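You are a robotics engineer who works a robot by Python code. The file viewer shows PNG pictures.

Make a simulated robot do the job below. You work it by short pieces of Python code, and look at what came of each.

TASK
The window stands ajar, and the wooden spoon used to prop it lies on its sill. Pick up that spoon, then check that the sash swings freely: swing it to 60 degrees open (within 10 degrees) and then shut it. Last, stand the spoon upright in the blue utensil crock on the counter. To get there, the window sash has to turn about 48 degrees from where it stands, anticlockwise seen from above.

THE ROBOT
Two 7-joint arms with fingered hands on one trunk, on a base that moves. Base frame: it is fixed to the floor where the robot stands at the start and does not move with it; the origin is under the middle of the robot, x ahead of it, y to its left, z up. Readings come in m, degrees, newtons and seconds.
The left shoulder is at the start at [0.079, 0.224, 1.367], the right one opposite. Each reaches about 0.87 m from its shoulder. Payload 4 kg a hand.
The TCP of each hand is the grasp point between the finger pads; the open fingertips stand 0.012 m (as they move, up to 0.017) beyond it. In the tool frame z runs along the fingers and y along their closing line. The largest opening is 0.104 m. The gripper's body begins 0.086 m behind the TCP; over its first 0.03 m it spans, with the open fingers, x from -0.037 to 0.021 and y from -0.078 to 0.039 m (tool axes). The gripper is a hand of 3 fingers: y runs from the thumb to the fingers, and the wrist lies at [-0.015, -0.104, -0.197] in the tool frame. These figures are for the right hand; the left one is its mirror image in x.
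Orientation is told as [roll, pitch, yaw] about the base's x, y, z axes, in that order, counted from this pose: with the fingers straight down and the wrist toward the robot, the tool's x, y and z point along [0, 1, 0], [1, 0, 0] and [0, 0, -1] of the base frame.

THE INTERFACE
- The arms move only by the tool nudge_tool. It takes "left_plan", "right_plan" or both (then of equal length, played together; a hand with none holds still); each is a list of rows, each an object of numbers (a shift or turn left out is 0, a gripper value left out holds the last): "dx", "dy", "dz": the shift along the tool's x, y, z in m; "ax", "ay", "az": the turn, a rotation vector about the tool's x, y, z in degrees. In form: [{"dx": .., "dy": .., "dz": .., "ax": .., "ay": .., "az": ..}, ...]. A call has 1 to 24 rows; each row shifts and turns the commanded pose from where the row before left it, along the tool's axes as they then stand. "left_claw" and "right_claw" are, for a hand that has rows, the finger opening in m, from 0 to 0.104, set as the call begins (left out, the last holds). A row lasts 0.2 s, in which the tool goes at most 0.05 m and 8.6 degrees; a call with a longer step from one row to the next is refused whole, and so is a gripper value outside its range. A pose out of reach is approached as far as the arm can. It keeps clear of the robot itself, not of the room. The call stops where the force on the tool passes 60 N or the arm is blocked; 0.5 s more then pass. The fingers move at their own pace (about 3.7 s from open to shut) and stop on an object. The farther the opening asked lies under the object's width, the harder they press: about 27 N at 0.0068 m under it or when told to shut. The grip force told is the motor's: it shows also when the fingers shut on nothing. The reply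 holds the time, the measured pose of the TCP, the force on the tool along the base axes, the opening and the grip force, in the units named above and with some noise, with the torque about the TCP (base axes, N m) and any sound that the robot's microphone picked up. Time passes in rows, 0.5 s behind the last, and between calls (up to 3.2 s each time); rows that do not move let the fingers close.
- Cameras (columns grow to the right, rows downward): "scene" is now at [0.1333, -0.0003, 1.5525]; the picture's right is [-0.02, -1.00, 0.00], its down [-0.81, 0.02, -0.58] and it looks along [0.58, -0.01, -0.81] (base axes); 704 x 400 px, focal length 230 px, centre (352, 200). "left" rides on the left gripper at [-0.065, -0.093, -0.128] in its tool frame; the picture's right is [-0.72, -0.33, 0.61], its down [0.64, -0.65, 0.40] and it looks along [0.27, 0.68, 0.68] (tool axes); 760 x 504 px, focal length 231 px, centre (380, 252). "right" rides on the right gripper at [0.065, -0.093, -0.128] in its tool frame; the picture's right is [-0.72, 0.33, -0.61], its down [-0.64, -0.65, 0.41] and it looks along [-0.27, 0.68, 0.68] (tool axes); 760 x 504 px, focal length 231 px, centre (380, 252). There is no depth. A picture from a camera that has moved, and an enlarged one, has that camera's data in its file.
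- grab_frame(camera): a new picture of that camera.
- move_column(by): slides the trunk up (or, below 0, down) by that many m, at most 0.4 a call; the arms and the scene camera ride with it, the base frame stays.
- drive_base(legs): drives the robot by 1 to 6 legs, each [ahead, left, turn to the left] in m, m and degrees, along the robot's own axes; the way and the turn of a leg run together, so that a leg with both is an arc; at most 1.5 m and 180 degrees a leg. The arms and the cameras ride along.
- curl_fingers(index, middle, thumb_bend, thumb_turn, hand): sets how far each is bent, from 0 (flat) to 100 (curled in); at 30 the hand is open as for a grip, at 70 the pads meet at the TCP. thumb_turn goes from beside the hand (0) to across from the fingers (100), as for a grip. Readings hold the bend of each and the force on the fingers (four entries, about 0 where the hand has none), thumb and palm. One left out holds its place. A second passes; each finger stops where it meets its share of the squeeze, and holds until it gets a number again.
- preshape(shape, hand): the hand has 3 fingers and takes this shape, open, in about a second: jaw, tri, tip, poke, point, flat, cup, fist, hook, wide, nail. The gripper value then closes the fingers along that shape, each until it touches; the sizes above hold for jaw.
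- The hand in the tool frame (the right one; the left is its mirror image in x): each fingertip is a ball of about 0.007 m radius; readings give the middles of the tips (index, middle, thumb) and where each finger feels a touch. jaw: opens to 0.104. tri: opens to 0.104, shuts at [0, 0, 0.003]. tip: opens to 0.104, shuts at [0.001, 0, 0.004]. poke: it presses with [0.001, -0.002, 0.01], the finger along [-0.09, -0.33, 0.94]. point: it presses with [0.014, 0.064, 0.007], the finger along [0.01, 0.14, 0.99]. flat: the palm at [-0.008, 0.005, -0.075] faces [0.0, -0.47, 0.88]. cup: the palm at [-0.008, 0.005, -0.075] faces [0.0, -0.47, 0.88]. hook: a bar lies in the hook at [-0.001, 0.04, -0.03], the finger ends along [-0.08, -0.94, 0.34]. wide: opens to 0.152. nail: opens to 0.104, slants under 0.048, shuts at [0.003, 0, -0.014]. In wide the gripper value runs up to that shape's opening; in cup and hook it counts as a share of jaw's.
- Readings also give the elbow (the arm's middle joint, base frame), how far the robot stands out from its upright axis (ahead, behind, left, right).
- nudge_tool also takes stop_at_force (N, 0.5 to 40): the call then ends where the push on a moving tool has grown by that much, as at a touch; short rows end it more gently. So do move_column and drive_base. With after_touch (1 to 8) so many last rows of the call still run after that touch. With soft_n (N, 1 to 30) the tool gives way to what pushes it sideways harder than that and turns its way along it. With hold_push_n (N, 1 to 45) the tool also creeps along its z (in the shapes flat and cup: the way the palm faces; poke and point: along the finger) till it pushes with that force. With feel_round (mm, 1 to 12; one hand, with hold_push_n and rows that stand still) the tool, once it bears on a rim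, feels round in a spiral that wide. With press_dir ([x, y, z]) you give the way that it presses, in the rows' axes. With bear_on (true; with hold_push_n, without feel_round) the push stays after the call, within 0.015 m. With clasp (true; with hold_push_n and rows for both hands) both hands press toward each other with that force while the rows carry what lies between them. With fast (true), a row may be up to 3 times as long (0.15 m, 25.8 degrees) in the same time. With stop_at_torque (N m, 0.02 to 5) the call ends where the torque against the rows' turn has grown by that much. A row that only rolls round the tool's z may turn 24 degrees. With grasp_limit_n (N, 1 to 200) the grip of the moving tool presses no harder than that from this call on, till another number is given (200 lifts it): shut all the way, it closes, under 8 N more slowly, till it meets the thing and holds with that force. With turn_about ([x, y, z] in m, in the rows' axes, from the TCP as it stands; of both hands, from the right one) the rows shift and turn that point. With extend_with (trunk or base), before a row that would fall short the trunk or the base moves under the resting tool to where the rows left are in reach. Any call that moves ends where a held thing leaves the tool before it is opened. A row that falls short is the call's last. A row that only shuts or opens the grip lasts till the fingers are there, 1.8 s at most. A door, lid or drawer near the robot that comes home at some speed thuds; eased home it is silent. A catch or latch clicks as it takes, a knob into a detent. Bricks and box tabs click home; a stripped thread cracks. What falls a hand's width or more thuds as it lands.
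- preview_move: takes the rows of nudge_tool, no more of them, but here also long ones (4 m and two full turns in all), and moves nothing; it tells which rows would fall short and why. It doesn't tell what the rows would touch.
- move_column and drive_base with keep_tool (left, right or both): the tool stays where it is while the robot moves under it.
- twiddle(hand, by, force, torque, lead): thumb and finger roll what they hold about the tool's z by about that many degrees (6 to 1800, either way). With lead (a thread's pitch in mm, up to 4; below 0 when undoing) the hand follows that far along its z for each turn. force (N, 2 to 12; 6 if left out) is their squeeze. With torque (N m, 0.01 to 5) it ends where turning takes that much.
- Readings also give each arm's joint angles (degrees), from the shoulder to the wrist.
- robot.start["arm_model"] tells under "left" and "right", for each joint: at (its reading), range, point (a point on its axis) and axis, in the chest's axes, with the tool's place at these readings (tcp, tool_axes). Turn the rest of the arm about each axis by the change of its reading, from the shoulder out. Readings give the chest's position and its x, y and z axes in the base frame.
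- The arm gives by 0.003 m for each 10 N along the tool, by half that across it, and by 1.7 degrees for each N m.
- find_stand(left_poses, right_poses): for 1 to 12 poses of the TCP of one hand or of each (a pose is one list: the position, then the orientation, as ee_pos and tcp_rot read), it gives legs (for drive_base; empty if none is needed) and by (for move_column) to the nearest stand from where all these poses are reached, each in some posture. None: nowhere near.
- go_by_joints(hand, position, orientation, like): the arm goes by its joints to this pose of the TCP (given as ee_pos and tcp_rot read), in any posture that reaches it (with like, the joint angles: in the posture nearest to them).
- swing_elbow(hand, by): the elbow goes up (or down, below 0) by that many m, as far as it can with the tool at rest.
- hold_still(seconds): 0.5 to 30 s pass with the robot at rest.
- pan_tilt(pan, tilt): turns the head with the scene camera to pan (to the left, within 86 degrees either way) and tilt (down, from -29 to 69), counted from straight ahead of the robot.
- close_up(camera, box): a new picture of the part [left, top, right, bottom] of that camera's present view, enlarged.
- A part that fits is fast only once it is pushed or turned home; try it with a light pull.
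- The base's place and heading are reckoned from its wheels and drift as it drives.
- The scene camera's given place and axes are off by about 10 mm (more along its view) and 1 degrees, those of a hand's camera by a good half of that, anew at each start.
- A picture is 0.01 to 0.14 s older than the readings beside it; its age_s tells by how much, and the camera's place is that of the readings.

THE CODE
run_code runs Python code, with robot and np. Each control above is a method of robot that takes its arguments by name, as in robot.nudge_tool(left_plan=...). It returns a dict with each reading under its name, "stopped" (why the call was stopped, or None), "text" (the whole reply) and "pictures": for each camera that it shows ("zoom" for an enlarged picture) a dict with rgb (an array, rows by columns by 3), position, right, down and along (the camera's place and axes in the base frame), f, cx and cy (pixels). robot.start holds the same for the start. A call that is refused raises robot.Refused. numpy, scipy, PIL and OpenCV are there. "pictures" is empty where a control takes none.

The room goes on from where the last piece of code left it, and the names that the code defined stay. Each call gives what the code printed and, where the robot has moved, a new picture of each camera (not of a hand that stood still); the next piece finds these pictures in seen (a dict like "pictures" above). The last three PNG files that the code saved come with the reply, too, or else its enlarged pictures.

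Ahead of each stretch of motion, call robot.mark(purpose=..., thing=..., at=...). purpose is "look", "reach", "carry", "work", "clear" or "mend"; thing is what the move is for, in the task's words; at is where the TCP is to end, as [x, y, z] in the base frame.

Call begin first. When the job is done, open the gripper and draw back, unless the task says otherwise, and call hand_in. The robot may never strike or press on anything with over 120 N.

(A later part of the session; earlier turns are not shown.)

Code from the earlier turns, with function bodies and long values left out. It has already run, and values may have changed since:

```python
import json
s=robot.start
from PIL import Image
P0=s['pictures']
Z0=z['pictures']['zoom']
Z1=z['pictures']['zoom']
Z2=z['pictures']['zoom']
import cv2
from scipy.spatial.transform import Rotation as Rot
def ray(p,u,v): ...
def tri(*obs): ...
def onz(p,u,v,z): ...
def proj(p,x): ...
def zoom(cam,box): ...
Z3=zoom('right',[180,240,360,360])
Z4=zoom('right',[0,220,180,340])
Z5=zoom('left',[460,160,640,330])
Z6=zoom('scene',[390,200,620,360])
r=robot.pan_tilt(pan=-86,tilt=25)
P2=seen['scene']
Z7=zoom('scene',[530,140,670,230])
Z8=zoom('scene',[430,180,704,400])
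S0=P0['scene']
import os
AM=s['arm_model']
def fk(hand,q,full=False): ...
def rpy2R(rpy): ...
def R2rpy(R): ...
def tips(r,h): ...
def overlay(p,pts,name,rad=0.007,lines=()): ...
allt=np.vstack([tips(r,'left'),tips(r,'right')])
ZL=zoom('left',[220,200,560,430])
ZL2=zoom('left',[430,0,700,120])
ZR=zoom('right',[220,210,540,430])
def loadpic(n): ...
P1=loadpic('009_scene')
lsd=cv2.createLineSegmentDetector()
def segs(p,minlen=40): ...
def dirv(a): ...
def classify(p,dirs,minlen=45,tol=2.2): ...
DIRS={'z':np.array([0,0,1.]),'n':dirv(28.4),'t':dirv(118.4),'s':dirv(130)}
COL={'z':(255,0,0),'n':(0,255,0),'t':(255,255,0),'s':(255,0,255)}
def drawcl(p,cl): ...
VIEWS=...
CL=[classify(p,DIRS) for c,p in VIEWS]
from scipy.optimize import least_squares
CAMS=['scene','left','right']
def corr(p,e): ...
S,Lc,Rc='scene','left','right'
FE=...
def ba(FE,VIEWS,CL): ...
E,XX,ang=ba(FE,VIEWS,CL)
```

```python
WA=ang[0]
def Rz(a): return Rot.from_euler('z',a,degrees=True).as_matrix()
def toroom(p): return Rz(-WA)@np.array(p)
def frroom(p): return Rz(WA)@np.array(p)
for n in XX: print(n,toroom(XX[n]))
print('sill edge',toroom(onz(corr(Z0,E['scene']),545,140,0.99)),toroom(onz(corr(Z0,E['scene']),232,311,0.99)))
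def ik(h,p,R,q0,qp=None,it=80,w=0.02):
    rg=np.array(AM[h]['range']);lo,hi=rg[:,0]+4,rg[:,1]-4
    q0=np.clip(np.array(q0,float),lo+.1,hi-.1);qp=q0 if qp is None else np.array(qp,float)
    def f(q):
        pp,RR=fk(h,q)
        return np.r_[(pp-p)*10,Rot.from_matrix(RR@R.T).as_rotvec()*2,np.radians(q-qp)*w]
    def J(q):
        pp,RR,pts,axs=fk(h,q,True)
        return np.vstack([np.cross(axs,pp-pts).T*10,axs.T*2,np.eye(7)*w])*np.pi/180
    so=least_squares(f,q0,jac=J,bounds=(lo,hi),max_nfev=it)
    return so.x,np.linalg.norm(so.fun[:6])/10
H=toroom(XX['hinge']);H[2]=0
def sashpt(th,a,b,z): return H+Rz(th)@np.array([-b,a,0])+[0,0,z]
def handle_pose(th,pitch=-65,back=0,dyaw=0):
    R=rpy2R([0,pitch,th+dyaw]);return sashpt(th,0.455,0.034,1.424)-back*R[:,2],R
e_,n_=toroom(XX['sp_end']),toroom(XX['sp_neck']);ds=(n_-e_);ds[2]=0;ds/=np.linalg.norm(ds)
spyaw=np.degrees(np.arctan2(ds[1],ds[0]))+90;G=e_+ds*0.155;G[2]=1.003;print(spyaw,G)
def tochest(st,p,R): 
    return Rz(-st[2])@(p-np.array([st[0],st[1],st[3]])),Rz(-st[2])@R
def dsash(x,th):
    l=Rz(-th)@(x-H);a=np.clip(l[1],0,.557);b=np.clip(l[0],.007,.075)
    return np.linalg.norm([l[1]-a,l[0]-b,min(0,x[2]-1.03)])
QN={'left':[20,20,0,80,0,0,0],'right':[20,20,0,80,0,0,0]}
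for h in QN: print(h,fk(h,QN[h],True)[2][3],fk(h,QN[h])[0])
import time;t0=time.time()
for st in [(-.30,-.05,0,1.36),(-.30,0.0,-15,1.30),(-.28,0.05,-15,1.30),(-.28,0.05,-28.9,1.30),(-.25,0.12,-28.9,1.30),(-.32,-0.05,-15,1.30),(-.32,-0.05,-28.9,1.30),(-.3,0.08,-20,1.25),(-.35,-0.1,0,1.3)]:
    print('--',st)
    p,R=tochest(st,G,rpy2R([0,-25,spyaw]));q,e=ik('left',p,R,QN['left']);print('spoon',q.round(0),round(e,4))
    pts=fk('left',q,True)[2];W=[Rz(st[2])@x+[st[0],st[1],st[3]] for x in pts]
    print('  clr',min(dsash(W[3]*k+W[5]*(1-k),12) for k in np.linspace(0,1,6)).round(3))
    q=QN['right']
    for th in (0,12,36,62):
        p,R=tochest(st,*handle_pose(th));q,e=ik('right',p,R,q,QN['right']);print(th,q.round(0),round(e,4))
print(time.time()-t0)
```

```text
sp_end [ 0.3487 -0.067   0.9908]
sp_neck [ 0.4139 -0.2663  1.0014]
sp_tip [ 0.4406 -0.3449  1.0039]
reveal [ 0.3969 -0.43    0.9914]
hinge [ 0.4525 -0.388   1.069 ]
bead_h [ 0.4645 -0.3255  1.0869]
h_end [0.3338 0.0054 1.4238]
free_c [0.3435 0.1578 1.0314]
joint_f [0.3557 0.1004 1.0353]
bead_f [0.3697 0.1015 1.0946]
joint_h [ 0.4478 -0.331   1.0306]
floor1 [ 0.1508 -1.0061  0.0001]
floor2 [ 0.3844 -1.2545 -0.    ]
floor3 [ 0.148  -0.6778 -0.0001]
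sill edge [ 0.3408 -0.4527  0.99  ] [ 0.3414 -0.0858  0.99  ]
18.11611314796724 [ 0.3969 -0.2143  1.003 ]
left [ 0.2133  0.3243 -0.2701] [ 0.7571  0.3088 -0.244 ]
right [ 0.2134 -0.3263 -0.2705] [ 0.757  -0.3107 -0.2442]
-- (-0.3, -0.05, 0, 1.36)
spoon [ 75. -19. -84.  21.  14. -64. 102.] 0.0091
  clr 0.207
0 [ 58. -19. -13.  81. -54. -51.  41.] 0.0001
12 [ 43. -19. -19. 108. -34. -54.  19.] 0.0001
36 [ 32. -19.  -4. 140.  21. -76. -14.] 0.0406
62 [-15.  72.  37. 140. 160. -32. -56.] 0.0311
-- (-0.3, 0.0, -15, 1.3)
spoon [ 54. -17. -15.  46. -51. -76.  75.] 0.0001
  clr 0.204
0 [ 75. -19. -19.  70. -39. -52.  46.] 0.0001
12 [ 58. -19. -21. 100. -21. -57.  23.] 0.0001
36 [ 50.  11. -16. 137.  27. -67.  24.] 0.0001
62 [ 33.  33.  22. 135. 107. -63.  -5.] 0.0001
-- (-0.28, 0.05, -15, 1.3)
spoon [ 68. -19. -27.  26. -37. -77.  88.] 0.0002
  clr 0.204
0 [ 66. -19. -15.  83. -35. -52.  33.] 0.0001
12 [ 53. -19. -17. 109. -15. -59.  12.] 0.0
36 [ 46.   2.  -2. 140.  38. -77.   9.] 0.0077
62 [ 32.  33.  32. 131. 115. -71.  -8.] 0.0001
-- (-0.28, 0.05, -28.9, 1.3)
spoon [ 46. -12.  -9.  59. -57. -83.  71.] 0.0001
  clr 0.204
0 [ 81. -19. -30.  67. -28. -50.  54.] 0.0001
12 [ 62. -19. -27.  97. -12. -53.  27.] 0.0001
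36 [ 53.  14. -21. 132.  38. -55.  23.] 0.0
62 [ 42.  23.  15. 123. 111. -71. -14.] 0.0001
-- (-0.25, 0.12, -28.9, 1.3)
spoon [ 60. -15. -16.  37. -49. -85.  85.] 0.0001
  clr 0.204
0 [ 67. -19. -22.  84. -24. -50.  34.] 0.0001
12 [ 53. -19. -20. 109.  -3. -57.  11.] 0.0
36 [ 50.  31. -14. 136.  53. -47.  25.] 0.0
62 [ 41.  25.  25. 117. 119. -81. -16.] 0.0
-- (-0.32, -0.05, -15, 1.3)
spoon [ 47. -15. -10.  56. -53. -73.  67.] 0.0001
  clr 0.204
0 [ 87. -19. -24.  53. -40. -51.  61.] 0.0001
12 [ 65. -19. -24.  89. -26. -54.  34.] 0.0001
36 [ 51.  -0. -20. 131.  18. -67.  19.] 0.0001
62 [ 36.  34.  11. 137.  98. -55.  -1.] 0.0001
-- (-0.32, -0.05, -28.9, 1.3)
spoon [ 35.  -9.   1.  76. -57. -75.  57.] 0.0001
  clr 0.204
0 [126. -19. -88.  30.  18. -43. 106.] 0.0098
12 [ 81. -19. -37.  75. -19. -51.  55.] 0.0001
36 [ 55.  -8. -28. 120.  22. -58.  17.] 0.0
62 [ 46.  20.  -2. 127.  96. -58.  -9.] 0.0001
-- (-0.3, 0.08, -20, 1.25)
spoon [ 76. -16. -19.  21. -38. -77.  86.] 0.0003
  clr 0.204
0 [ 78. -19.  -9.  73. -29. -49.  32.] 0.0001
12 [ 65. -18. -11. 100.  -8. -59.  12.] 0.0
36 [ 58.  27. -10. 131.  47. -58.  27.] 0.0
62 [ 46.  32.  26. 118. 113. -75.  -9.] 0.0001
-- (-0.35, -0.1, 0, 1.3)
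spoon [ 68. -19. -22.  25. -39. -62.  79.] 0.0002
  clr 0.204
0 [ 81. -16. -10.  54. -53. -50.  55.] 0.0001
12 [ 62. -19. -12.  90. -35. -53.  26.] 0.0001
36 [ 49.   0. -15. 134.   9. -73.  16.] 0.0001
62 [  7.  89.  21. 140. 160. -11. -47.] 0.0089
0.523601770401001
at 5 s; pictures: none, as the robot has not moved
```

```python
QN={'left':[30,10,0,70,0,-40,0],'right':[40,15,0,90,0,-40,0]}
for st in [(-.28,0.02,-18,1.28),(-.28,0.04,-22,1.28),(-.27,0.06,-22,1.27),(-.29,0.03,-18,1.27)]:
    print('--',st)
    for tilt in (-20,-40):
        p,R=tochest(st,G,rpy2R([0,tilt,spyaw]));q,e=ik('left',p,R,QN['left']);print('spoon',q.round(0),round(e,4),fk('left',q,True)[2][[3,5]].round(2).tolist())
    q=QN['right']
    for th in (-1,12,24,36,48,63):
        p,R=tochest(st,*handle_pose(th,-70));q,e=ik('right',p,R,q,QN['right']);print(th,q.round(0),round(e,4),fk('right',q,True)[2][[3,5]].round(2).tolist())
```

```text
-- (-0.28, 0.02, -18, 1.28)
spoon [ 54. -16. -14.  53. -46. -83.  70.] 0.0001 [[0.32, 0.09, -0.17], [0.57, -0.1, -0.13]]
spoon [ 50. -14. -29.  50. -59. -82.  84.] 0.0001 [[0.31, 0.1, -0.19], [0.54, -0.12, -0.19]]
-1 [ 74. -19. -21.  72. -42. -50.  49.] 0.0001 [[0.34, -0.04, -0.08], [0.45, 0.18, 0.11]]
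12 [ 57. -19. -22. 103. -21. -53.  23.] 0.0 [[0.31, -0.07, -0.16], [0.38, 0.09, 0.11]]
24 [ 50. -12. -21. 124.   2. -62.  13.] 0.0 [[0.31, -0.11, -0.19], [0.34, -0.01, 0.11]]
36 [ 48.   4. -13. 139.  29. -66.  17.] 0.0 [[0.33, -0.21, -0.19], [0.32, -0.11, 0.11]]
48 [ 43.  33.   1. 140.  71. -48.  16.] 0.012 [[0.31, -0.37, -0.16], [0.33, -0.22, 0.12]]
63 [ 41.  17.  31. 133. 104. -78.  -2.] 0.0 [[0.31, -0.31, -0.2], [0.35, -0.34, 0.11]]
-- (-0.28, 0.04, -22, 1.28)
spoon [ 54. -14. -13.  53. -46. -85.  71.] 0.0001 [[0.32, 0.1, -0.17], [0.59, -0.08, -0.13]]
spoon [ 50. -12. -27.  50. -59. -84.  84.] 0.0001 [[0.31, 0.11, -0.19], [0.55, -0.1, -0.19]]
-1 [ 76. -19. -23.  70. -39. -48.  51.] 0.0001 [[0.34, -0.04, -0.07], [0.44, 0.2, 0.11]]
12 [ 58. -19. -23. 102. -17. -52.  23.] 0.0 [[0.31, -0.07, -0.15], [0.38, 0.1, 0.11]]
24 [ 51. -12. -21. 123.   6. -60.  13.] 0.0 [[0.31, -0.11, -0.19], [0.35, -0.0, 0.11]]
36 [ 48.   6. -13. 136.  33. -62.  16.] 0.0 [[0.34, -0.21, -0.19], [0.33, -0.11, 0.11]]
48 [ 43.  19.   3. 139.  70. -59.   9.] 0.0 [[0.32, -0.3, -0.19], [0.34, -0.21, 0.11]]
63 [ 43.  15.  29. 128. 105. -80.  -6.] 0.0 [[0.32, -0.29, -0.2], [0.38, -0.34, 0.11]]
-- (-0.27, 0.06, -22, 1.27)
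spoon [ 57. -15. -14.  50. -45. -86.  73.] 0.0001 [[0.33, 0.09, -0.16], [0.58, -0.1, -0.12]]
spoon [ 54. -14. -28.  45. -57. -85.  86.] 0.0001 [[0.32, 0.09, -0.17], [0.55, -0.13, -0.18]]
-1 [ 73. -19. -21.  76. -37. -49.  44.] 0.0001 [[0.34, -0.05, -0.09], [0.44, 0.17, 0.12]]
12 [ 57. -19. -20. 105. -14. -54.  18.] 0.0 [[0.31, -0.07, -0.16], [0.38, 0.08, 0.12]]
24 [ 52.  -9. -18. 125.   9. -63.  13.] 0.0 [[0.33, -0.13, -0.18], [0.34, -0.02, 0.12]]
36 [ 50.   9.  -9. 138.  38. -64.  18.] 0.0 [[0.34, -0.23, -0.18], [0.33, -0.13, 0.12]]
48 [ 43.  20.   8. 139.  74. -61.   9.] 0.0 [[0.32, -0.31, -0.19], [0.34, -0.23, 0.12]]
63 [ 45.  17.  33. 126. 108. -82.  -5.] 0.0 [[0.33, -0.3, -0.19], [0.38, -0.36, 0.12]]
-- (-0.29, 0.03, -18, 1.27)
spoon [ 59. -15. -14.  47. -43. -83.  72.] 0.0001 [[0.33, 0.09, -0.15], [0.59, -0.11, -0.12]]
spoon [ 55. -14. -28.  44. -57. -82.  85.] 0.0001 [[0.32, 0.09, -0.17], [0.55, -0.13, -0.18]]
-1 [ 76. -19. -18.  70. -41. -48.  47.] 0.0001 [[0.34, -0.04, -0.07], [0.46, 0.18, 0.12]]
12 [ 59. -19. -19. 102. -19. -53.  21.] 0.0 [[0.32, -0.07, -0.15], [0.39, 0.09, 0.12]]
24 [ 52. -11. -18. 123.   4. -62.  13.] 0.0 [[0.32, -0.11, -0.18], [0.35, -0.01, 0.12]]
36 [ 50.   6. -10. 137.  31. -65.  17.] 0.0 [[0.34, -0.21, -0.18], [0.33, -0.12, 0.12]]
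48 [ 43.  29.   3. 140.  69. -53.  16.] 0.0014 [[0.32, -0.35, -0.17], [0.33, -0.22, 0.12]]
63 [ 44.  18.  31. 130. 104. -79.  -3.] 0.0 [[0.32, -0.31, -0.19], [0.36, -0.35, 0.12]]
at 5 s; pictures: none, as the robot has not moved
```

```python
c7=corr(Z7,E['scene']);c8=corr(Z8,E['scene']);c2=corr(P2,E['scene'])
print('toe',toroom(onz(c8,335,238,0)),toroom(onz(c8,515,384,0)))
for zc in (0.88,0.9,0.92):
    print(zc,'edge',toroom(onz(c8,380,58,zc)),toroom(onz(c8,703,190,zc)),'back',toroom(onz(c7,365,265,zc)))
    a=onz(c7,226,283,zc);b=onz(c7,338,303,zc);c=(a+b)/2;print(' crock',toroom(c),np.linalg.norm(a-b))
    for hh in (.13,.14,.15,.16,.17): print('   ',hh,proj(c7,c+[0,0,hh]))
print('right wall',toroom(onz(c2,430,280,0)),toroom(onz(c2,487,258,0)),'bin',toroom(onz(c2,495,285,0)))
c1=corr(P1,E['scene']);print('left wall',toroom(onz(c1,209,254,0)),toroom(onz(c1,0,341,0)))
```

```text
toe [-1.5799 -0.7601  0.    ] [-1.5903 -0.1599  0.    ]
0.88 edge [-1.5406 -0.818   0.88  ] [-1.5553 -0.1385  0.88  ] back [-2.2043 -0.6927  0.88  ]
 crock [-1.9704 -0.7007  0.88  ] 0.1266254318847521
    0.13 [319.4 213.4]
    0.14 [322.5 207. ]
    0.15 [325.6 200.6]
    0.16 [328.8 194.2]
    0.17 [331.9 187.7]
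0.9 edge [-1.4979 -0.7987  0.9   ] [-1.5123 -0.1378  0.9   ] back [-2.1434 -0.6768  0.9   ]
 crock [-1.916  -0.6844  0.9   ] 0.12308996709724158
    0.13 [320.6 211.1]
    0.14 [323.8 204.5]
    0.15 [327.  197.9]
    0.16 [330.2 191.3]
    0.17 [333.5 184.6]
0.92 edge [-1.4553 -0.7791  0.92  ] [-1.4692 -0.137   0.92  ] back [-2.0825 -0.6607  0.92  ]
 crock [-1.8615 -0.6682  0.92  ] 0.11960204847744044
    0.13 [321.8 208.6]
    0.14 [325.1 201.8]
    0.15 [328.4 195. ]
    0.16 [331.7 188.2]
    0.17 [335.1 181.3]
right wall [-1.2995 -1.2569  0.    ] [-2.0455 -1.2392  0.    ] bin [-1.7834 -0.9595  0.    ]
left wall [0.3579 2.5741 0.    ] [-1.0051  2.5736  0.    ]
at 5 s; pictures: none, as the robot has not moved
```

```python
def leg_to(r,xy,head):
    x,y,h=r['robot x, y, heading'];t=(head-h+180)%360-180
    d=Rz(-h-t/2)@np.array([xy[0]-x,xy[1]-y,0]);a=np.radians(t)/2
    if abs(a)>1e-4: d=d*a/np.sin(a)
    return [float(d[0]),float(d[1]),float(t)]
def show(r,hs=('left','right')):
    print('t',r['time_s'],'stopped',r['stopped'],'base',r['robot x, y, heading'],'chest',r['chest position'])
    for h in hs: print(h,r[h+'_ee_pos'],r[h+'_tcp_rot'],'F',r[h+'_ft_force'],'M',r[h+'_moment'],'w',r[h+'_width'],'g',r[h+'_grasp_force'],'ff',r[h+'_finger forces'],'q',r[h+'_joint angles'])
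    known=set(s.keys())
    for k in r:
        if k not in known: print(k,r[k])
tg=frroom([-.27,.06,0]);leg=leg_to(r,tg,WA-22);print(tg,leg)
robot.mark(purpose='reach',thing='wooden spoon',at=[float(v) for v in frroom(G)])
r=robot.drive_base(legs=[leg]);show(r)
P3=r['pictures']
r=robot.pan_tilt(pan=8,tilt=28);show(r,())
```

```text
[-0.2654 -0.078   0.    ] [-0.27162447242090637, -0.06365633045879493, 7.104674363925255]
t 7.4 stopped None base [-0.2657, -0.0768, 7.3] chest [-0.265, -0.0789, 1.3632]
left [-0.052, 0.1387, 1.6163] [-0.1, 0.0, 7.2] F [0.0, -0.6, 0.4] M [0.01, -0.02, 0.05] w 0.1036 g 0.1 ff [0.1, 0.0, 0.0, 0.0, 0.1, 0.0] q [26.6, 138.3, 45.9, 101.7, -39.6, 102.3, -131.2]
right [0.0362, -0.0352, 1.6406] [-0.2, 0.0, 7.2] F [1.0, -0.2, 0.5] M [0.02, -0.02, -0.04] w 0.1037 g 0.0 ff [0.1, 0.1, 0.0, 0.1, 0.0, 0.0] q [145.6, 49.6, -60.5, 89.0, 113.8, -115.2, 80.3]
t 9.4 stopped None base [-0.2657, -0.0768, 7.3] chest [-0.2636, -0.0786, 1.3629]
at 9 s; pictures: scene, right, left
```

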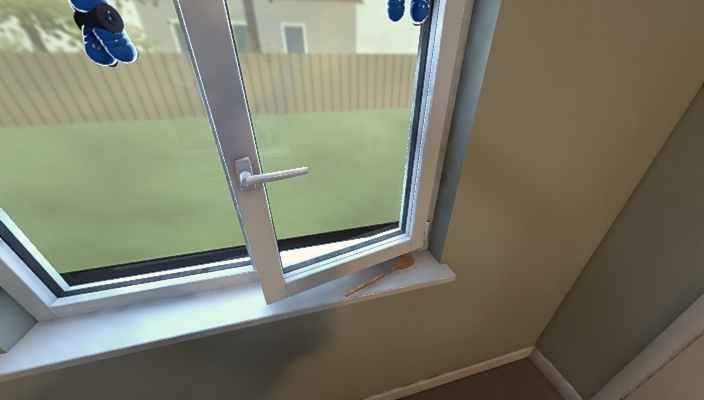

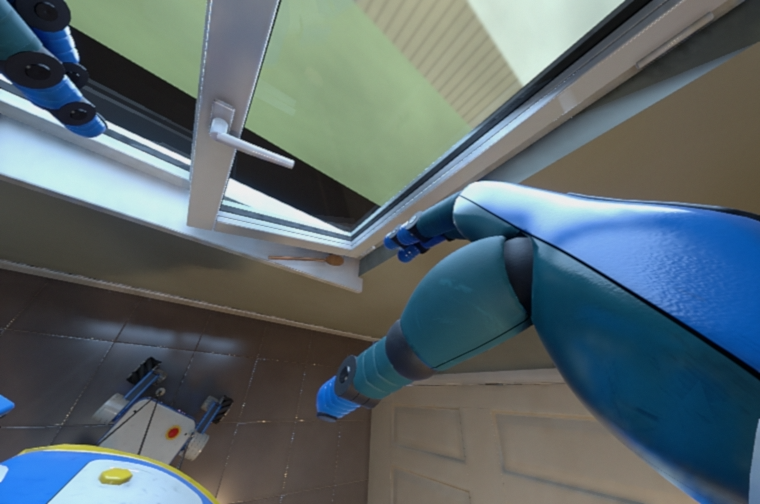

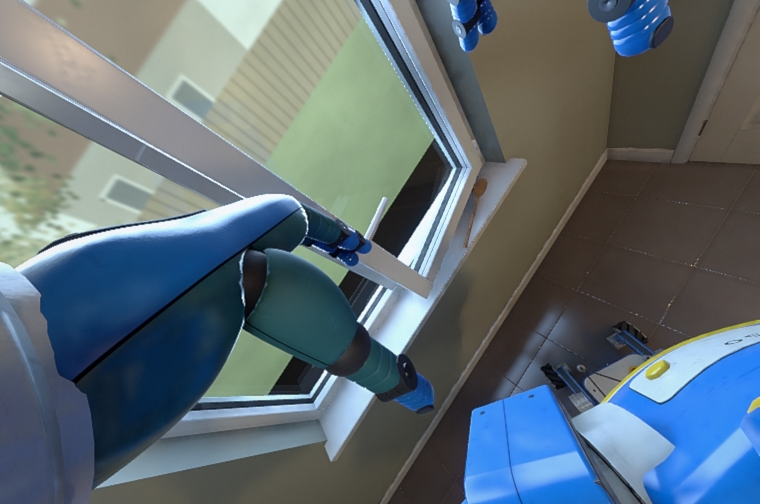

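```python
P4=dict(seen)
Y0=zoom('scene',[330,205,470,305])
Y1=zoom('scene',[215,145,335,210])
Y2=zoom('scene',[225,245,365,325])
```

```text
at 9 s; pictures: 021_zoom.png, 022_zoom.png, 023_zoom.png
```

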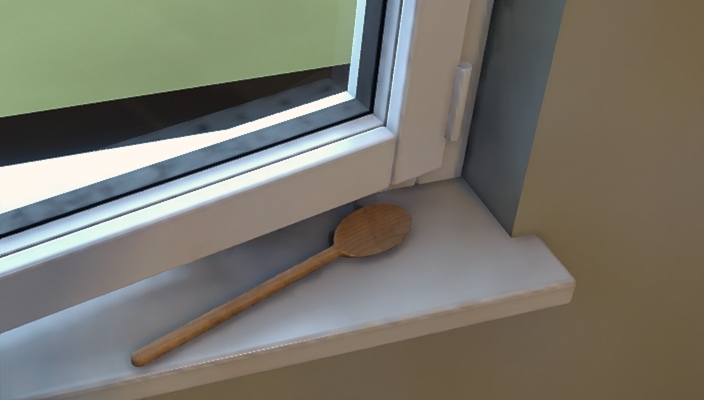

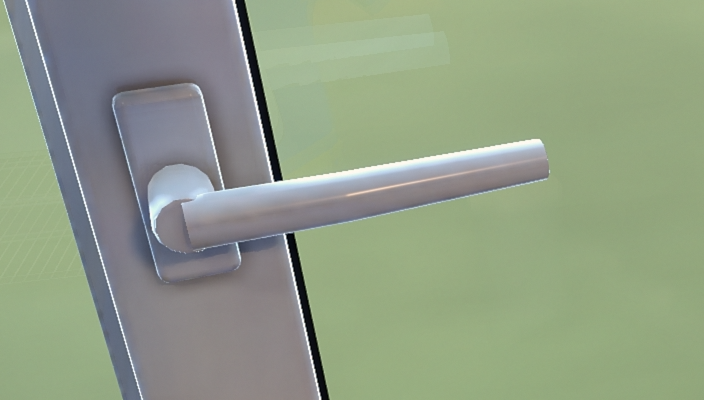

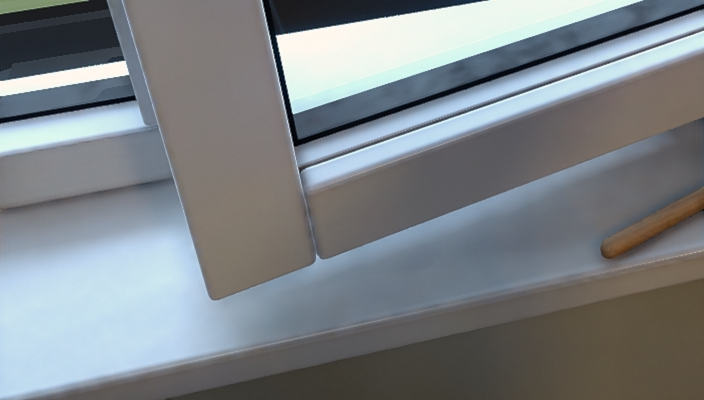

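```python
Y3=zoom('right',[250,215,380,300])
Y4=zoom('right',[170,90,320,190])
Y5=zoom('left',[400,135,580,260])
```

```text
at 9 s; pictures: 024_zoom.png, 025_zoom.png, 026_zoom.png
```

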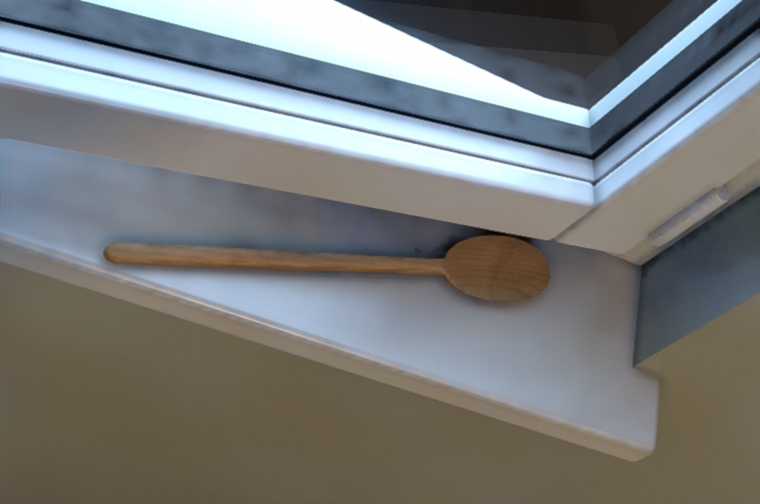

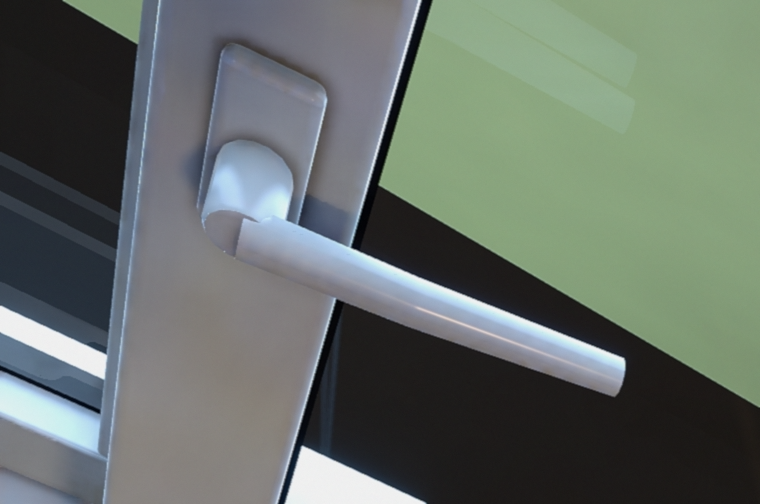

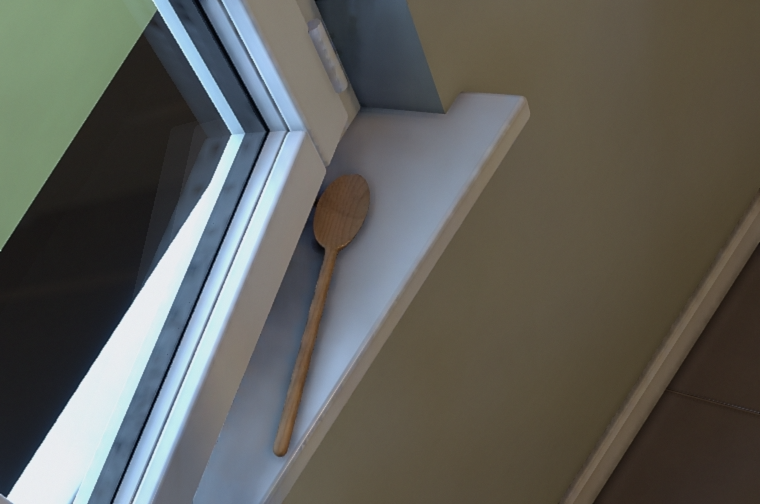

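```python
for c,p in VIEWS: p['st']=0
for p in (Z7,ZL): p['st']=0
FE['sp_end']+=[(S,Y0,132,362),(Rc,Y3,104,252),(Lc,Y5,279,456),(S,Y2,601,252)]
FE['sp_neck']+=[(S,Y0,337,250),(Rc,Y3,445,266),(Lc,Y5,331,249)]
FE['sp_tip']+=[(S,Y0,407,211),(Rc,Y3,550,270),(Lc,Y5,351,174)]
FE['reveal']+=[(S,Y0,512,237),(Rc,Y3,633,367),(Lc,Y5,445,113)]
FE['hinge']+=[(S,Y0,454,139),(Rc,Y3,654,241),(Lc,Y5,343,89)]
FE['hinge_top']=[(S,Y0,465,66),(Rc,Y3,724,193),(Lc,Y5,313,24),(Rc,Z3,675,226),(Lc,Z5,296,54)]
FE['bead_h']+=[(S,Y0,385,125),(Rc,Y3,594,184),(Lc,Y5,287,131)]
FE['glass_h']=[(S,Y0,372,111),(Rc,Y3,592,157),(Lc,Y5,267,131),(S,Z0,372,38),(Rc,Z3,553,200),(Lc,Z5,248,146)]
FE['h_end']+=[(S,Y1,544,160),(Rc,Y4,620,377)]
FE['h_piv']=[(S,Y1,182,226),(Rc,Y4,232,232),(S,Z6,175,181)]
FE['plate_tl']=[(S,Y1,115,95),(Rc,Y4,226,45),(S,Z6,181,69)]
FE['free_c']+=[(S,Y2,211,300)]
FE['joint_f']+=[(S,Y2,317,261)]
FE['bead_f']+=[(S,Y2,300,169)]
FE['sill_back']=[(S,Y0,461,177),(Rc,Y3,640,265),(Lc,Y5,361,107),(S,Z0,446,64)]
FE['sill_c']=[(S,Y0,575,281),(Rc,Y3,654,450),(Lc,Y5,526,96),(S,Z0,546,141),(Rc,Z3,642,426),(Lc,Z5,480,101)]
DIRS={'z':np.array([0,0,1.]),'n':dirv(WA),'t':dirv(WA+90),'s':dirv(WA+102)}
NV=[('scene',P4['scene']),('left',P4['left']),('right',P4['right']),(S,Y0),(S,Y2),(Rc,Y3),(Lc,Y5)]
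VIEWS+=NV;CL+=[classify(p,DIRS) for c,p in NV]
def ba(FE,VIEWS,CL,quiet=False):
    names=list(FE)
    X0=np.array([tri(*[(p,u,v) for c,p,u,v in FE[n]])[0] if not n.startswith('floor') else onz(*FE[n][0][1:],0) for n in names])
    pics={id(p):(c,p) for c,p in VIEWS};pics.update({id(p):(c,p) for n in names for c,p,u,v in FE[n]})
    def cams(x):
        E={c:x[6*i:6*i+6] for i,c in enumerate(CAMS)};out={};Ro=Rz(x[22])
        for k,(c,p) in pics.items():
            q=corr(p,E[c])
            if p.get('st')==0:
                q['position']=Ro@q['position']+[x[20],x[21],0]
                for a in ('right','down','along'): q[a]=Ro@q[a]
            out[k]=q
        return E,out
    cache={}
    def res(x):
        key=x[:23].tobytes()
        if key not in cache:
            E,Q=cams(x);wa,sa=x[18:20];out=list(x[20:23]/[.006,.006,.5])
            for c in CAMS:
                k=1 if c=='scene' else .6
                out+=list(E[c][:3]/np.radians(.8*k))+list(E[c][3:]/(np.array([.007,.007,.012])*k))
            D={'z':np.array([0,0,1.]),'n':dirv(wa),'t':dirv(wa+90),'s':dirv(sa)}
            for (c,p),cl in zip(VIEWS,CL):
                q=Q[id(p)];L=np.array([l for k,l in cl]);DD=np.array([D[k] for k,l in cl])
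                def rr(u,v):
                    d=q['along']+np.outer((u-q['cx'])/q['f'],q['right'])+np.outer((v-q['cy'])/q['f'],q['down']);return d/np.linalg.norm(d,axis=1)[:,None]
                d1=rr(L[:,0],L[:,1]);d2=rr(L[:,2],L[:,3]);n=np.cross(d1+d2,DD);n/=np.linalg.norm(n,axis=1)[:,None]
                e=(n*d1).sum(1)*p['f']/0.35;out+=list(np.sign(e)*np.sqrt(np.log1p(e*e)))
            if len(cache)>50: cache.clear()
            cache[key]=(Q,out)
        Q,out=cache[key];out=list(out)
        for n,xx in zip(names,x[23:].reshape(-1,3)):
            for c,p,u,v in FE[n]:
                q=Q[id(p)];d=xx-q['position'];a=d@q['along'];sg=np.hypot(1.3,p['f']*.001/max(a,.3)*.7)
                out+=[(q['cx']+q['f']*(d@q['right'])/a-u)/sg,(q['cy']+q['f']*(d@q['down'])/a-v)/sg]
            if n.startswith('floor'): out.append(xx[2]/.002)
        return np.array(out)
    so=least_squares(res,np.r_[np.zeros(18),28.9,130.9,0,0,0,X0.ravel()],x_scale='jac',max_nfev=30)
    x=so.x;sd=np.sqrt(np.diag(np.linalg.inv(so.jac.T@so.jac)))
    E,Q=cams(x)
    for c in CAMS: print(c,np.degrees(E[c][:3]).round(2),E[c][3:])
    print('wall,sash',x[18:20],'odo',x[20:23],'cost',so.cost)
    XX=dict(zip(names,x[23:].reshape(-1,3)))
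    for n,sg in zip(names,sd[23:].reshape(-1,3)): print(n,Rz(-x[18])@XX[n],sg,[int(np.linalg.norm(proj(Q[id(p)],XX[n])-[u,v])) for c,p,u,v in FE[n]])
    return E,XX,x[18:20]
E,XX,ang=ba(FE,VIEWS,CL)
```

```text
scene [-0.92 -0.27  0.62] [-0.003   0.0013 -0.0113]
left [-0.05  0.73  0.18] [ 0.0008 -0.0022  0.0013]
right [-0.    0.37 -0.17] [0.0001 0.0022 0.0142]
wall,sash [ 28.9864 130.9763] odo [-0.0014 -0.001  -0.0453] cost 217.7226034545991
sp_end [ 0.346  -0.0669  0.9934] [0.0059 0.0023 0.0074] [1, 1, 0, 0, 0, 1, 1]
sp_neck [ 0.4129 -0.2678  0.9981] [0.0077 0.0015 0.0077] [0, 0, 0, 1, 1, 0]
sp_tip [ 0.4399 -0.3472  0.9993] [0.0085 0.0016 0.0077] [1, 0, 0, 0, 0, 1]
reveal [ 0.3956 -0.4311  0.9883] [0.0085 0.0021 0.0078] [0, 0, 0, 0, 1, 0]
hinge [ 0.4519 -0.3906  1.0651] [0.0088 0.0018 0.007 ] [0, 1, 2, 1, 0, 0]
bead_h [ 0.463  -0.3266  1.0852] [0.0086 0.0016 0.0068] [0, 0, 1, 0, 1, 0]
h_end [0.3319 0.0049 1.4228] [0.0054 0.0028 0.003 ] [0, 1, 1, 1, 2, 0]
free_c [0.3421 0.1587 1.0285] [0.0047 0.0043 0.0071] [0, 1, 1, 2]
joint_f [0.355  0.1015 1.0281] [0.0052 0.0039 0.0071] [0, 1, 2, 0]
bead_f [0.369  0.1023 1.0892] [0.0053 0.0039 0.0065] [0, 1, 1, 0]
joint_h [ 0.4472 -0.3329  1.0263] [0.009  0.0021 0.0094] [0, 0, 1]
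floor1 [ 0.1494 -1.0047  0.0001] [0.0048 0.0034 0.002 ] [1, 1]
floor2 [ 0.3827 -1.2526 -0.    ] [0.0052 0.0039 0.002 ] [1, 0]
floor3 [ 0.1463 -0.6771 -0.0001] [0.0049 0.003  0.002 ] [5, 3]
hinge_top [ 0.4547 -0.393   1.1441] [0.0089 0.0018 0.0061] [1, 1, 0, 2, 1]
glass_h [ 0.4808 -0.3219  1.0883] [0.0087 0.0016 0.0068] [1, 1, 0, 1, 0, 1]
h_piv [0.3034 0.1226 1.4228] [0.0049 0.004  0.0034] [0, 0, 0]
plate_tl [0.3358 0.1408 1.4578] [0.0052 0.0044 0.0031] [1, 2, 2]
sill_back [ 0.4772 -0.4254  0.9925] [0.0109 0.0023 0.0095] [0, 1, 1, 0]
sill_c [ 0.3374 -0.456   0.9867] [0.008  0.0025 0.0077] [0, 1, 2, 1, 0, 0]
at 9 s; pictures: none, as the robot has not moved
```

```python
WA=ang[0]
H=(toroom(XX['hinge'])+toroom(XX['hinge_top']))/2;H[2]=0
e_,n_=XX['sp_end'],XX['sp_neck'];ds=(n_-e_);ds[2]=0;ds/=np.linalg.norm(ds)
spyaw=np.degrees(np.arctan2(ds[1],ds[0]))+90;G=e_+ds*0.165;G[2]=0.999;ns=dirv(spyaw);print(spyaw,G)
def chest(r): return np.array(r['chest position']),np.array(r['chest axes']).T
cp,cR=chest(r);print(cR)
cp2=cp+[0,0,-.10]
A1=G-ns*0.22+[0,0,.14];RA=rpy2R([0,-30,spyaw])
q0=np.array(r['left_joint angles'])
for qn in ([30,10,0,70,0,-40,0],[30,10,0,70,130,60,-100],[60,30,60,70,60,60,-120],[60,30,-60,70,60,60,-120]):
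    qg,e=ik('left',cR.T@(G-cp2),cR.T@RA,qn);print('grasp',qg.round(0),round(e,4),fk('left',qg,True)[2][3])
    q,e=ik('left',cR.T@(A1-cp2),cR.T@RA,qn);print('pre',q.round(0),round(e,4),fk('left',q,True)[2][3])
    for k in np.linspace(0,1,7):
        p,R=fk('left',q0+(q-q0)*k);print('    ',toroom(cR@p+cp2).round(2),R2rpy(cR@R).round(0))
    Ri=np.array([[0,0,-1.],[0,1,0],[1,0,0]]).T
    qi,e=ik('left',np.array([.75,.15,-.12]),Ri,q);print('insert',qi.round(0),round(e,4))
def rows_to(p0,R0_,wps):
    rows=[];p,R=np.array(p0),R0_
    for p1,R1 in wps:
        d=R.T@(np.array(p1)-p);a=Rot.from_matrix(R.T@R1).as_rotvec(degrees=True)
        rows.append(dict(zip(['dx','dy','dz','ax','ay','az'],[float(v) for v in np.r_[d,a]])));p,R=np.array(p1),R1
    return rows
def pose(r,h): return np.array(r[h+'_ee_pos']),rpy2R(r[h+'_tcp_rot'])
print(robot.preview_move(left_plan=rows_to(*pose(r,'left'),[(A1+[0,0,.1],RA),(G+[0,0,.1],RA)]))['text'])
```

```text
47.420292013629464 [ 0.4565 -0.0025  0.999 ]
[[ 0.9922 -0.1249  0.0009]
 [ 0.1249  0.9922  0.001 ]
 [-0.001  -0.0009  1.    ]]
grasp [ 58. -15. -21.  45. -50. -85.  80.] 0.0001 [ 0.3247  0.0826 -0.1548]
pre [  58.  -19.  -42.   76.  -44. -111.   70.] 0.0482 [ 0.3059  0.0584 -0.1588]
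     [0.02 0.15 1.52] [-0.  0.  7.]
     [0.15 0.14 1.62] [-74.   4.  16.]
     [0.33 0.22 1.67] [-147.   19.   -6.]
     [0.53 0.24 1.54] [147.  -0. -36.]
     [0.59 0.09 1.32] [ 95. -34. -34.]
     [ 0.47 -0.14  1.17] [ 34. -45.   5.]
     [ 0.21 -0.29  1.13] [ -5. -33.  40.]
insert [ 40.   7. -25.  82. -58. -76. 158.] 0.0001
grasp [  57.  -19.  -12.   45.  120.   82. -102.] 0.0 [ 0.3146  0.0698 -0.1577]
pre [  58.  -19.  -42.   76.  136.  111. -110.] 0.0482 [ 0.3059  0.0584 -0.1587]
     [0.02 0.15 1.52] [-0.  0.  7.]
     [0.   0.21 1.52] [-47.  19. -24.]
     [0.05 0.31 1.55] [-90.   4. -69.]
     [0.21 0.37 1.5 ] [-107.  -31. -106.]
     [0.39 0.28 1.36] [ -88.  -63. -165.]
     [0.42 0.   1.21] [-19. -58.  91.]
     [ 0.21 -0.29  1.13] [ -5. -33.  40.]
insert [ 40.   7. -25.  82. 122.  76. -22.] 0.0001
grasp [  57.  -19.  -12.   45.  120.   82. -102.] 0.0001 [ 0.3146  0.0698 -0.1577]
pre [  58.  -19.  -42.   76.  136.  111. -110.] 0.0482 [ 0.3059  0.0584 -0.1587]
     [0.02 0.15 1.52] [-0.  0.  7.]
     [0.   0.21 1.52] [-47.  19. -24.]
     [0.05 0.31 1.55] [-90.   4. -69.]
     [0.21 0.37 1.5 ] [-107.  -31. -106.]
     [0.39 0.28 1.36] [ -88.  -63. -164.]
     [0.42 0.   1.21] [-19. -58.  91.]
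     [ 0.21 -0.29  1.13] [ -5. -33.  40.]
insert [ 40.   7. -25.  82. 122.  76. -22.] 0.0001
grasp [  57.  -19.  -12.   45.  120.   82. -102.] 0.0001 [ 0.3146  0.0698 -0.1577]
pre [  58.  -19.  -42.   76.  136.  111. -110.] 0.0482 [ 0.3059  0.0584 -0.1588]
     [0.02 0.15 1.52] [-0.  0.  7.]
     [0.   0.21 1.52] [-47.  19. -24.]
     [0.05 0.31 1.55] [-90.   4. -69.]
     [0.21 0.37 1.5 ] [-107.  -30. -106.]
     [0.39 0.28 1.36] [ -88.  -63. -164.]
     [0.42 0.   1.21] [-19. -58.  91.]
     [ 0.21 -0.29  1.13] [ -5. -33.  40.]
insert [ 40.   7. -25.  82. 122.  76. -22.] 0.0001
left hand would fall short: row 1, 2 (row 1: joint 2 at its end (1 is at the shoulder); short by 0.422 m and 35.0 degrees; another posture of the arm reaches the last pose; with extend_with the robot looks for a place from which the rows are in reach)
left fingertips at the last pose, as now bent (base frame): [[0.495, 0.029, 1.127], [0.483, 0.042, 1.127], [0.421, -0.041, 1.07]]
at 9 s; pictures: scene
```

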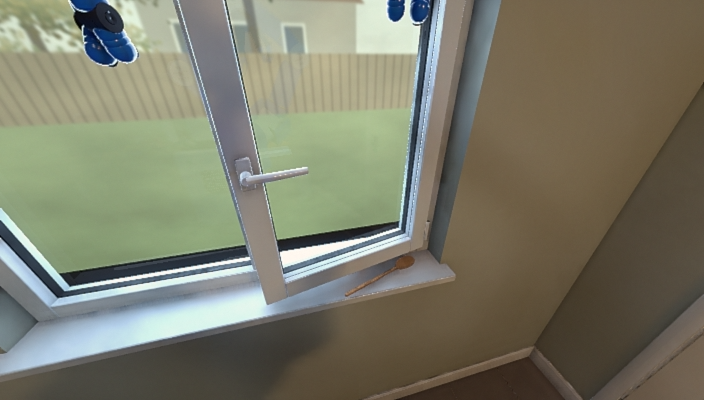

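```python
pv=robot.preview_move(left_plan=[dict(dy=0.1,dz=0.1)]);print({k:v for k,v in pv.items() if k!='pictures'})
def handpts(h):
    m=1 if h=='right' else -1
    return np.array([[0,0,0],[0,.06,0],[0,-.06,0],[0,0,-.09],[.065*m,-.093,-.128],[-.015*m,-.104,-.197]])
def plan_joint(h,q0,pg,Rg,qg,cp,cR,N=14,obst=None,wrot=0.25,wq=0.12):
    rg=np.array(AM[h]['range']);lo,hi=rg[:,0]+5,rg[:,1]-5
    Q0=np.clip(np.array([q0+(qg-q0)*k for k in np.linspace(0,1,N+1)[1:]]),lo+.1,hi-.1)
    hp=handpts(h)
    def res(x):
        Q=np.vstack([q0,x.reshape(-1,7)]);F=[fk(h,q,True) for q in Q];out=[]
        for i in range(1,N+1):
            p,R,pts,_=F[i]
            out+=list(p-F[i-1][0])+list(Rot.from_matrix(R@F[i-1][1].T).as_rotvec()*wrot)+list(np.radians(Q[i]-Q[i-1])*wq)
            W=np.vstack([p+hp@R.T,pts[3],(pts[3]+pts[5])/2]);out+=list(obst(W,W@cR.T+cp))
        out+=list((cR@F[-1][0]+cp-pg)*10)+list(Rot.from_matrix(cR@F[-1][1]@Rg.T).as_rotvec()*4)
        return np.array(out)
    n=len(res(Q0.ravel()));m=(n-6)//N;Sp=np.zeros((n,7*N),bool)
    for i in range(N): Sp[i*m:(i+1)*m,max(0,i-1)*7:(i+1)*7]=True
    Sp[-6:,-7:]=True
    so=least_squares(res,Q0.ravel(),bounds=(np.tile(lo,N),np.tile(hi,N)),jac_sparsity=Sp,max_nfev=120)
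    return so.x.reshape(-1,7),so.cost
def segd(W,a,b):
    a=np.array(a);d=np.array(b)-a;k=np.clip((W-a)@d/(d@d),0,1);return np.linalg.norm(W-a-np.outer(k,d),axis=1)
pr,Rr,ptr,_=fk('right',r['right_joint angles'],True)
rad=np.array([.02,.02,.02,.05,.03,.05,.06,.055])
def obstL(Wc,Wb):
    Wr=Wb@Rz(-WA).T
    o=[np.maximum(0,rad+.16-segd(Wc,[0,0,-.5],[0.0,0,.25])),np.maximum(0,rad+.10-segd(Wc,pr,ptr[5])),np.maximum(0,rad+.09-segd(Wr,[.3,.14,1.42],[.33,0,1.42])),np.maximum(0,rad+.04-np.array([dsash(w,12) for w in Wr]))]
    return np.concatenate(o)*3
A1=G-ns*0.10+[0,0,.07]
PL={}
for nm,qg in (('flip',[57,-19,-12,45,120,82,-102]),('nat',[58,-15,-21,45,-50,-85,80])):
    Q,c=plan_joint('left',q0,A1,RA,np.array(qg,float),cp2,cR,obst=obstL);PL[nm]=Q;print(nm,c)
    for q in Q:
        p,R,pts,_=fk('left',q,True);print('  ',q.round(0),toroom(cR@p+cp2).round(2),R2rpy(cR@R).round(0),pts[3].round(2))
```

```text
{'stopped': None, 'text': 'every row is in reach\nleft fingertips at the last pose, as now bent (base frame): [[0.106, 0.152, 1.513], [0.105, 0.169, 1.512], [-0.011, 0.144, 1.514]]', 'every row is in reach': '', 'left fingertips at the last pose, as now bent (base frame)': [[0.106, 0.152, 1.513], [0.105, 0.169, 1.512], [-0.011, 0.144, 1.514]]}
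flip 0.10470238661032055
   [  27.  125.   36.  107.  -28.   96. -131.] [0.03 0.15 1.47] [-19.  13.  -3.] [0.05 0.47 0.2 ]
   [  26.  110.   25.  113.  -20.   91. -131.] [0.05 0.15 1.43] [-42.  22. -19.] [0.09 0.52 0.14]
   [  25.   94.   13.  117.  -15.   87. -133.] [0.06 0.14 1.39] [-68.  25. -38.] [0.13 0.54 0.05]
   [  23.   77.    2.  119.  -11.   85. -135.] [0.06 0.13 1.34] [-93.  20. -57.] [ 0.17  0.53 -0.04]
   [  22.   60.  -11.  117.   -8.   85. -137.] [0.07 0.11 1.31] [-114.    9.  -72.] [ 0.19  0.49 -0.14]
   [  25.   43.  -24.  110.   -2.   88. -138.] [0.09 0.08 1.29] [-128.   -5.  -85.] [ 0.22  0.42 -0.2 ]
   [  27.   29.  -32.  100.    6.   94. -138.] [0.13 0.05 1.27] [-139.  -22.  -94.] [ 0.25  0.35 -0.24]
   [  29.   16.  -38.   90.   18.   99. -137.] [0.16 0.01 1.25] [-148.  -39. -101.] [ 0.26  0.28 -0.26]
   [  32.    5.  -42.   82.   32.  104. -134.] [ 0.19 -0.02  1.22] [-157.  -57. -106.] [ 0.26  0.21 -0.26]
   [  35.   -5.  -44.   76.   49.  108. -130.] [ 0.22 -0.07  1.19] [-167.  -76. -107.] [ 0.26  0.16 -0.25]
   [  39.  -12.  -43.   71.   68.  110. -125.] [ 0.24 -0.11  1.16] [ 34. -85.  42.] [ 0.27  0.12 -0.23]
   [  44.  -16.  -41.   68.   88.  110. -119.] [ 0.27 -0.16  1.13] [ 13. -67.  53.] [ 0.28  0.09 -0.21]
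   [  51.  -18.  -37.   65.  111.  109. -112.] [ 0.29 -0.2   1.1 ] [  6. -48.  51.] [ 0.3   0.07 -0.18]
   [  58.  -18.  -32.   60.  134.  104. -105.] [ 0.3  -0.25  1.07] [  0. -30.  47.] [ 0.31  0.07 -0.16]
nat 0.287119502763354
   [  20.  125.   41.  104.  -40.  101. -117.] [0.09 0.17 1.48] [-19.  14.  16.] [0.06 0.48 0.2 ]
   [  14.  110.   36.  103.  -41.   99. -105.] [0.15 0.19 1.43] [-37.  30.  21.] [0.09 0.52 0.14]
   [  9.  97.  33. 100. -43.  96. -94.] [0.21 0.2  1.39] [-57.  46.  21.] [0.1  0.54 0.06]
   [  6.  85.  29.  96. -43.  90. -83.] [0.27 0.22 1.35] [-89.  60.   8.] [ 0.11  0.54 -0.01]
   [  5.  74.  26.  92. -43.  82. -72.] [0.33 0.24 1.31] [-138.   65.  -23.] [ 0.11  0.53 -0.07]
   [  5.  64.  24.  88. -44.  72. -60.] [0.39 0.26 1.27] [176.  58. -52.] [ 0.12  0.52 -0.13]
   [  8.  54.  19.  85. -46.  58. -47.] [0.46 0.25 1.23] [148.  42. -63.] [ 0.14  0.49 -0.17]
   [ 11.  45.  15.  85. -49.  42. -32.] [0.51 0.24 1.19] [129.  24. -64.] [ 0.16  0.45 -0.21]
   [ 16.  38.  10.  82. -53.  25. -15.] [0.56 0.22 1.14] [113.   7. -59.] [ 0.18  0.42 -0.23]
   [ 20.  32.   3.  80. -58.   5.   3.] [0.59 0.19 1.09] [ 97. -11. -49.] [ 0.21  0.39 -0.24]
   [ 30.  21.  -7.  72. -64. -26.  22.] [0.6  0.11 1.04] [ 79. -26. -28.] [ 0.26  0.32 -0.24]
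   [ 39.   9. -16.  62. -63. -55.  40.] [0.56 0.01 1.  ] [ 54. -35.   0.] [ 0.3   0.24 -0.23]
   [ 47.  -2. -24.  57. -54. -76.  58.] [ 0.47 -0.11  0.98] [ 25. -35.  26.] [ 0.32  0.16 -0.2 ]
   [  58.  -18.  -31.   60.  -47. -103.   74.] [ 0.31 -0.25  1.07] [  0. -30.  47.] [ 0.31  0.07 -0.16]
at 9 s; pictures: scene
```

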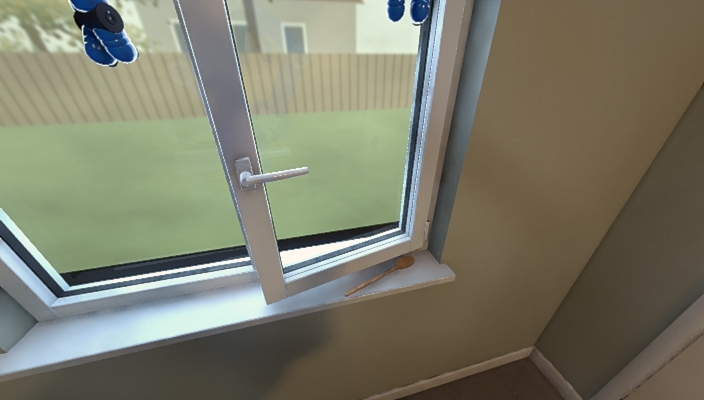

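```python
from scipy.interpolate import CubicSpline
def resample(h,Q,cp,cR,dp=0.045,da=8.0,n=None):
    cs=CubicSpline(np.arange(len(Q)),Q);ts=np.linspace(0,len(Q)-1,300);F=[fk(h,cs(t)) for t in ts]
    c=np.r_[0,np.cumsum([max(np.linalg.norm(F[i+1][0]-F[i][0])/dp,np.degrees(Rot.from_matrix(F[i+1][1]@F[i][1].T).magnitude())/da) for i in range(299)])]
    n=n or int(np.ceil(c[-1]));out=[]
    for t in np.interp(np.linspace(0,c[-1],n+1)[1:],c,ts):
        p,R=fk(h,cs(t));out.append((cR@p+cp,Rot.from_matrix(cR@R).as_matrix()))
    return out
A1=frroom([0.30,-0.20,1.075])
for wr in (0.25,0.6):
    Q,c=plan_joint('left',q0,A1,RA,np.array([57,-19,-12,45,120,82,-102.]),cp2,cR,obst=obstL,wrot=wr);PL[wr]=Q
    for q in Q:
        p,R,pts,_=fk('left',q,True);print('  ',q.round(0),toroom(cR@p+cp2).round(2),R2rpy(cR@R).round(0),pts[3].round(2))
    W=resample('left',np.vstack([q0,Q]),cp2,cR);print(wr,len(W))
    W=resample('left',np.vstack([q0,Q]),cp2,cR,n=24)
    p,R=pose(r,'left');print(robot.preview_move(left_plan=rows_to(p-[0,0,.1],R,W))['text'])
```

```text
[  28.  125.   38.  107.  -29.   97. -132.] [0.03 0.15 1.48] [-18.  11.  -5.] [0.04 0.47 0.2 ]
   [  29.  111.   28.  112.  -21.   93. -134.] [0.03 0.16 1.44] [-38.  18. -20.] [0.09 0.51 0.14]
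   [  29.   95.   18.  116.  -16.   90. -135.] [0.04 0.15 1.4 ] [-60.  20. -38.] [0.13 0.53 0.06]
   [  28.   78.    8.  119.  -12.   88. -137.] [0.04 0.15 1.37] [-81.  15. -56.] [ 0.18  0.53 -0.03]
   [  26.   61.   -4.  119.   -9.   88. -139.] [0.05 0.14 1.34] [-99.   5. -72.] [ 0.21  0.49 -0.12]
   [  28.   43.  -17.  114.   -5.   91. -141.] [0.07 0.11 1.32] [-114.   -9.  -86.] [ 0.24  0.42 -0.19]
   [  29.   29.  -26.  104.    3.   97. -141.] [0.1  0.08 1.29] [-124.  -24.  -97.] [ 0.26  0.35 -0.23]
   [  30.   16.  -32.   96.   13.  102. -140.] [0.13 0.05 1.27] [-132.  -41. -107.] [ 0.26  0.28 -0.26]
   [  31.    5.  -36.   89.   27.  107. -138.] [0.16 0.02 1.24] [-138.  -59. -116.] [ 0.26  0.21 -0.26]
   [  32.   -5.  -39.   84.   42.  109. -134.] [ 0.2  -0.02  1.21] [-135.  -77. -132.] [ 0.25  0.16 -0.26]
   [  34.  -12.  -39.   81.   60.  110. -129.] [ 0.23 -0.06  1.18] [ -8. -83.  90.] [ 0.25  0.12 -0.25]
   [  37.  -16.  -38.   80.   80.  110. -125.] [ 0.25 -0.11  1.15] [  7. -65.  64.] [ 0.26  0.1  -0.23]
   [  41.  -18.  -34.   80.  100.  107. -121.] [ 0.28 -0.15  1.11] [  5. -47.  55.] [ 0.27  0.08 -0.22]
   [  45.  -18.  -28.   78.  122.  102. -118.] [ 0.3  -0.2   1.08] [  0. -30.  47.] [ 0.28  0.08 -0.2 ]
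0.25 40
left hand would fall short: row 21, 22, 23, 24 (row 21: the arm would meet the robot's body; short by 0.018 m and 6.0 degrees; another posture of the arm reaches the last pose; with extend_with the robot looks for a place from which the rows are in reach)
left fingertips at the last pose, as now bent (base frame): [[0.397, 0.003, 1.204], [0.385, 0.015, 1.203], [0.324, -0.068, 1.146]]
   [  27.  122.   38.  103.  -31.  102. -134.] [0.04 0.18 1.48] [-18.  11.  -5.] [0.05 0.48 0.19]
   [  28.  105.   30.  104.  -24.  103. -135.] [0.06 0.21 1.45] [-39.  18. -22.] [0.1  0.52 0.11]
   [  29.   88.   23.  102.  -18.  106. -133.] [0.08 0.23 1.43] [-62.  18. -40.] [0.15 0.54 0.03]
   [  29.   70.   19.   99.  -11.  109. -129.] [0.11 0.25 1.4 ] [-83.  12. -57.] [ 0.19  0.52 -0.06]
   [  27.   54.   16.   96.   -4.  110. -122.] [0.14 0.26 1.38] [-101.    0.  -70.] [ 0.22  0.48 -0.14]
   [  25.   40.   15.   91.    5.  110. -114.] [0.18 0.29 1.34] [-116.  -14.  -80.] [ 0.23  0.42 -0.2 ]
   [  23.   29.   15.   84.   17.  110. -105.] [0.24 0.32 1.29] [-128.  -30.  -88.] [ 0.23  0.37 -0.24]
   [ 22.  24.  12.  72.  31. 110. -95.] [0.31 0.35 1.21] [-139.  -46.  -93.] [ 0.22  0.35 -0.25]
   [ 25.  21.   6.  59.  47. 107. -87.] [0.38 0.35 1.13] [-151.  -64.  -95.] [ 0.24  0.33 -0.26]
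   [ 31.  19.   1.  48.  64.  97. -82.] [0.46 0.33 1.07] [-173.  -82.  -86.] [ 0.27  0.31 -0.24]
   [ 39.  15.  -6.  38.  80.  87. -81.] [0.53 0.26 1.01] [ 39. -79.  50.] [ 0.31  0.28 -0.22]
   [ 41.   8. -14.  40.  97.  81. -85.] [0.53 0.14 0.94] [ 21. -62.  55.] [ 0.31  0.23 -0.22]
   [  39.   -2.  -21.   62.  112.   85. -104.] [ 0.46 -0.03  0.97] [ 10. -46.  53.] [ 0.29  0.18 -0.23]
   [  45.  -18.  -28.   78.  121.  102. -118.] [ 0.3  -0.2   1.07] [  0. -30.  48.] [ 0.28  0.08 -0.2 ]
0.6 45
every row is in reach
left fingertips at the last pose, as now bent (base frame): [[0.398, 0.005, 1.202], [0.386, 0.017, 1.202], [0.325, -0.066, 1.144]]
at 9 s; pictures: scene
```

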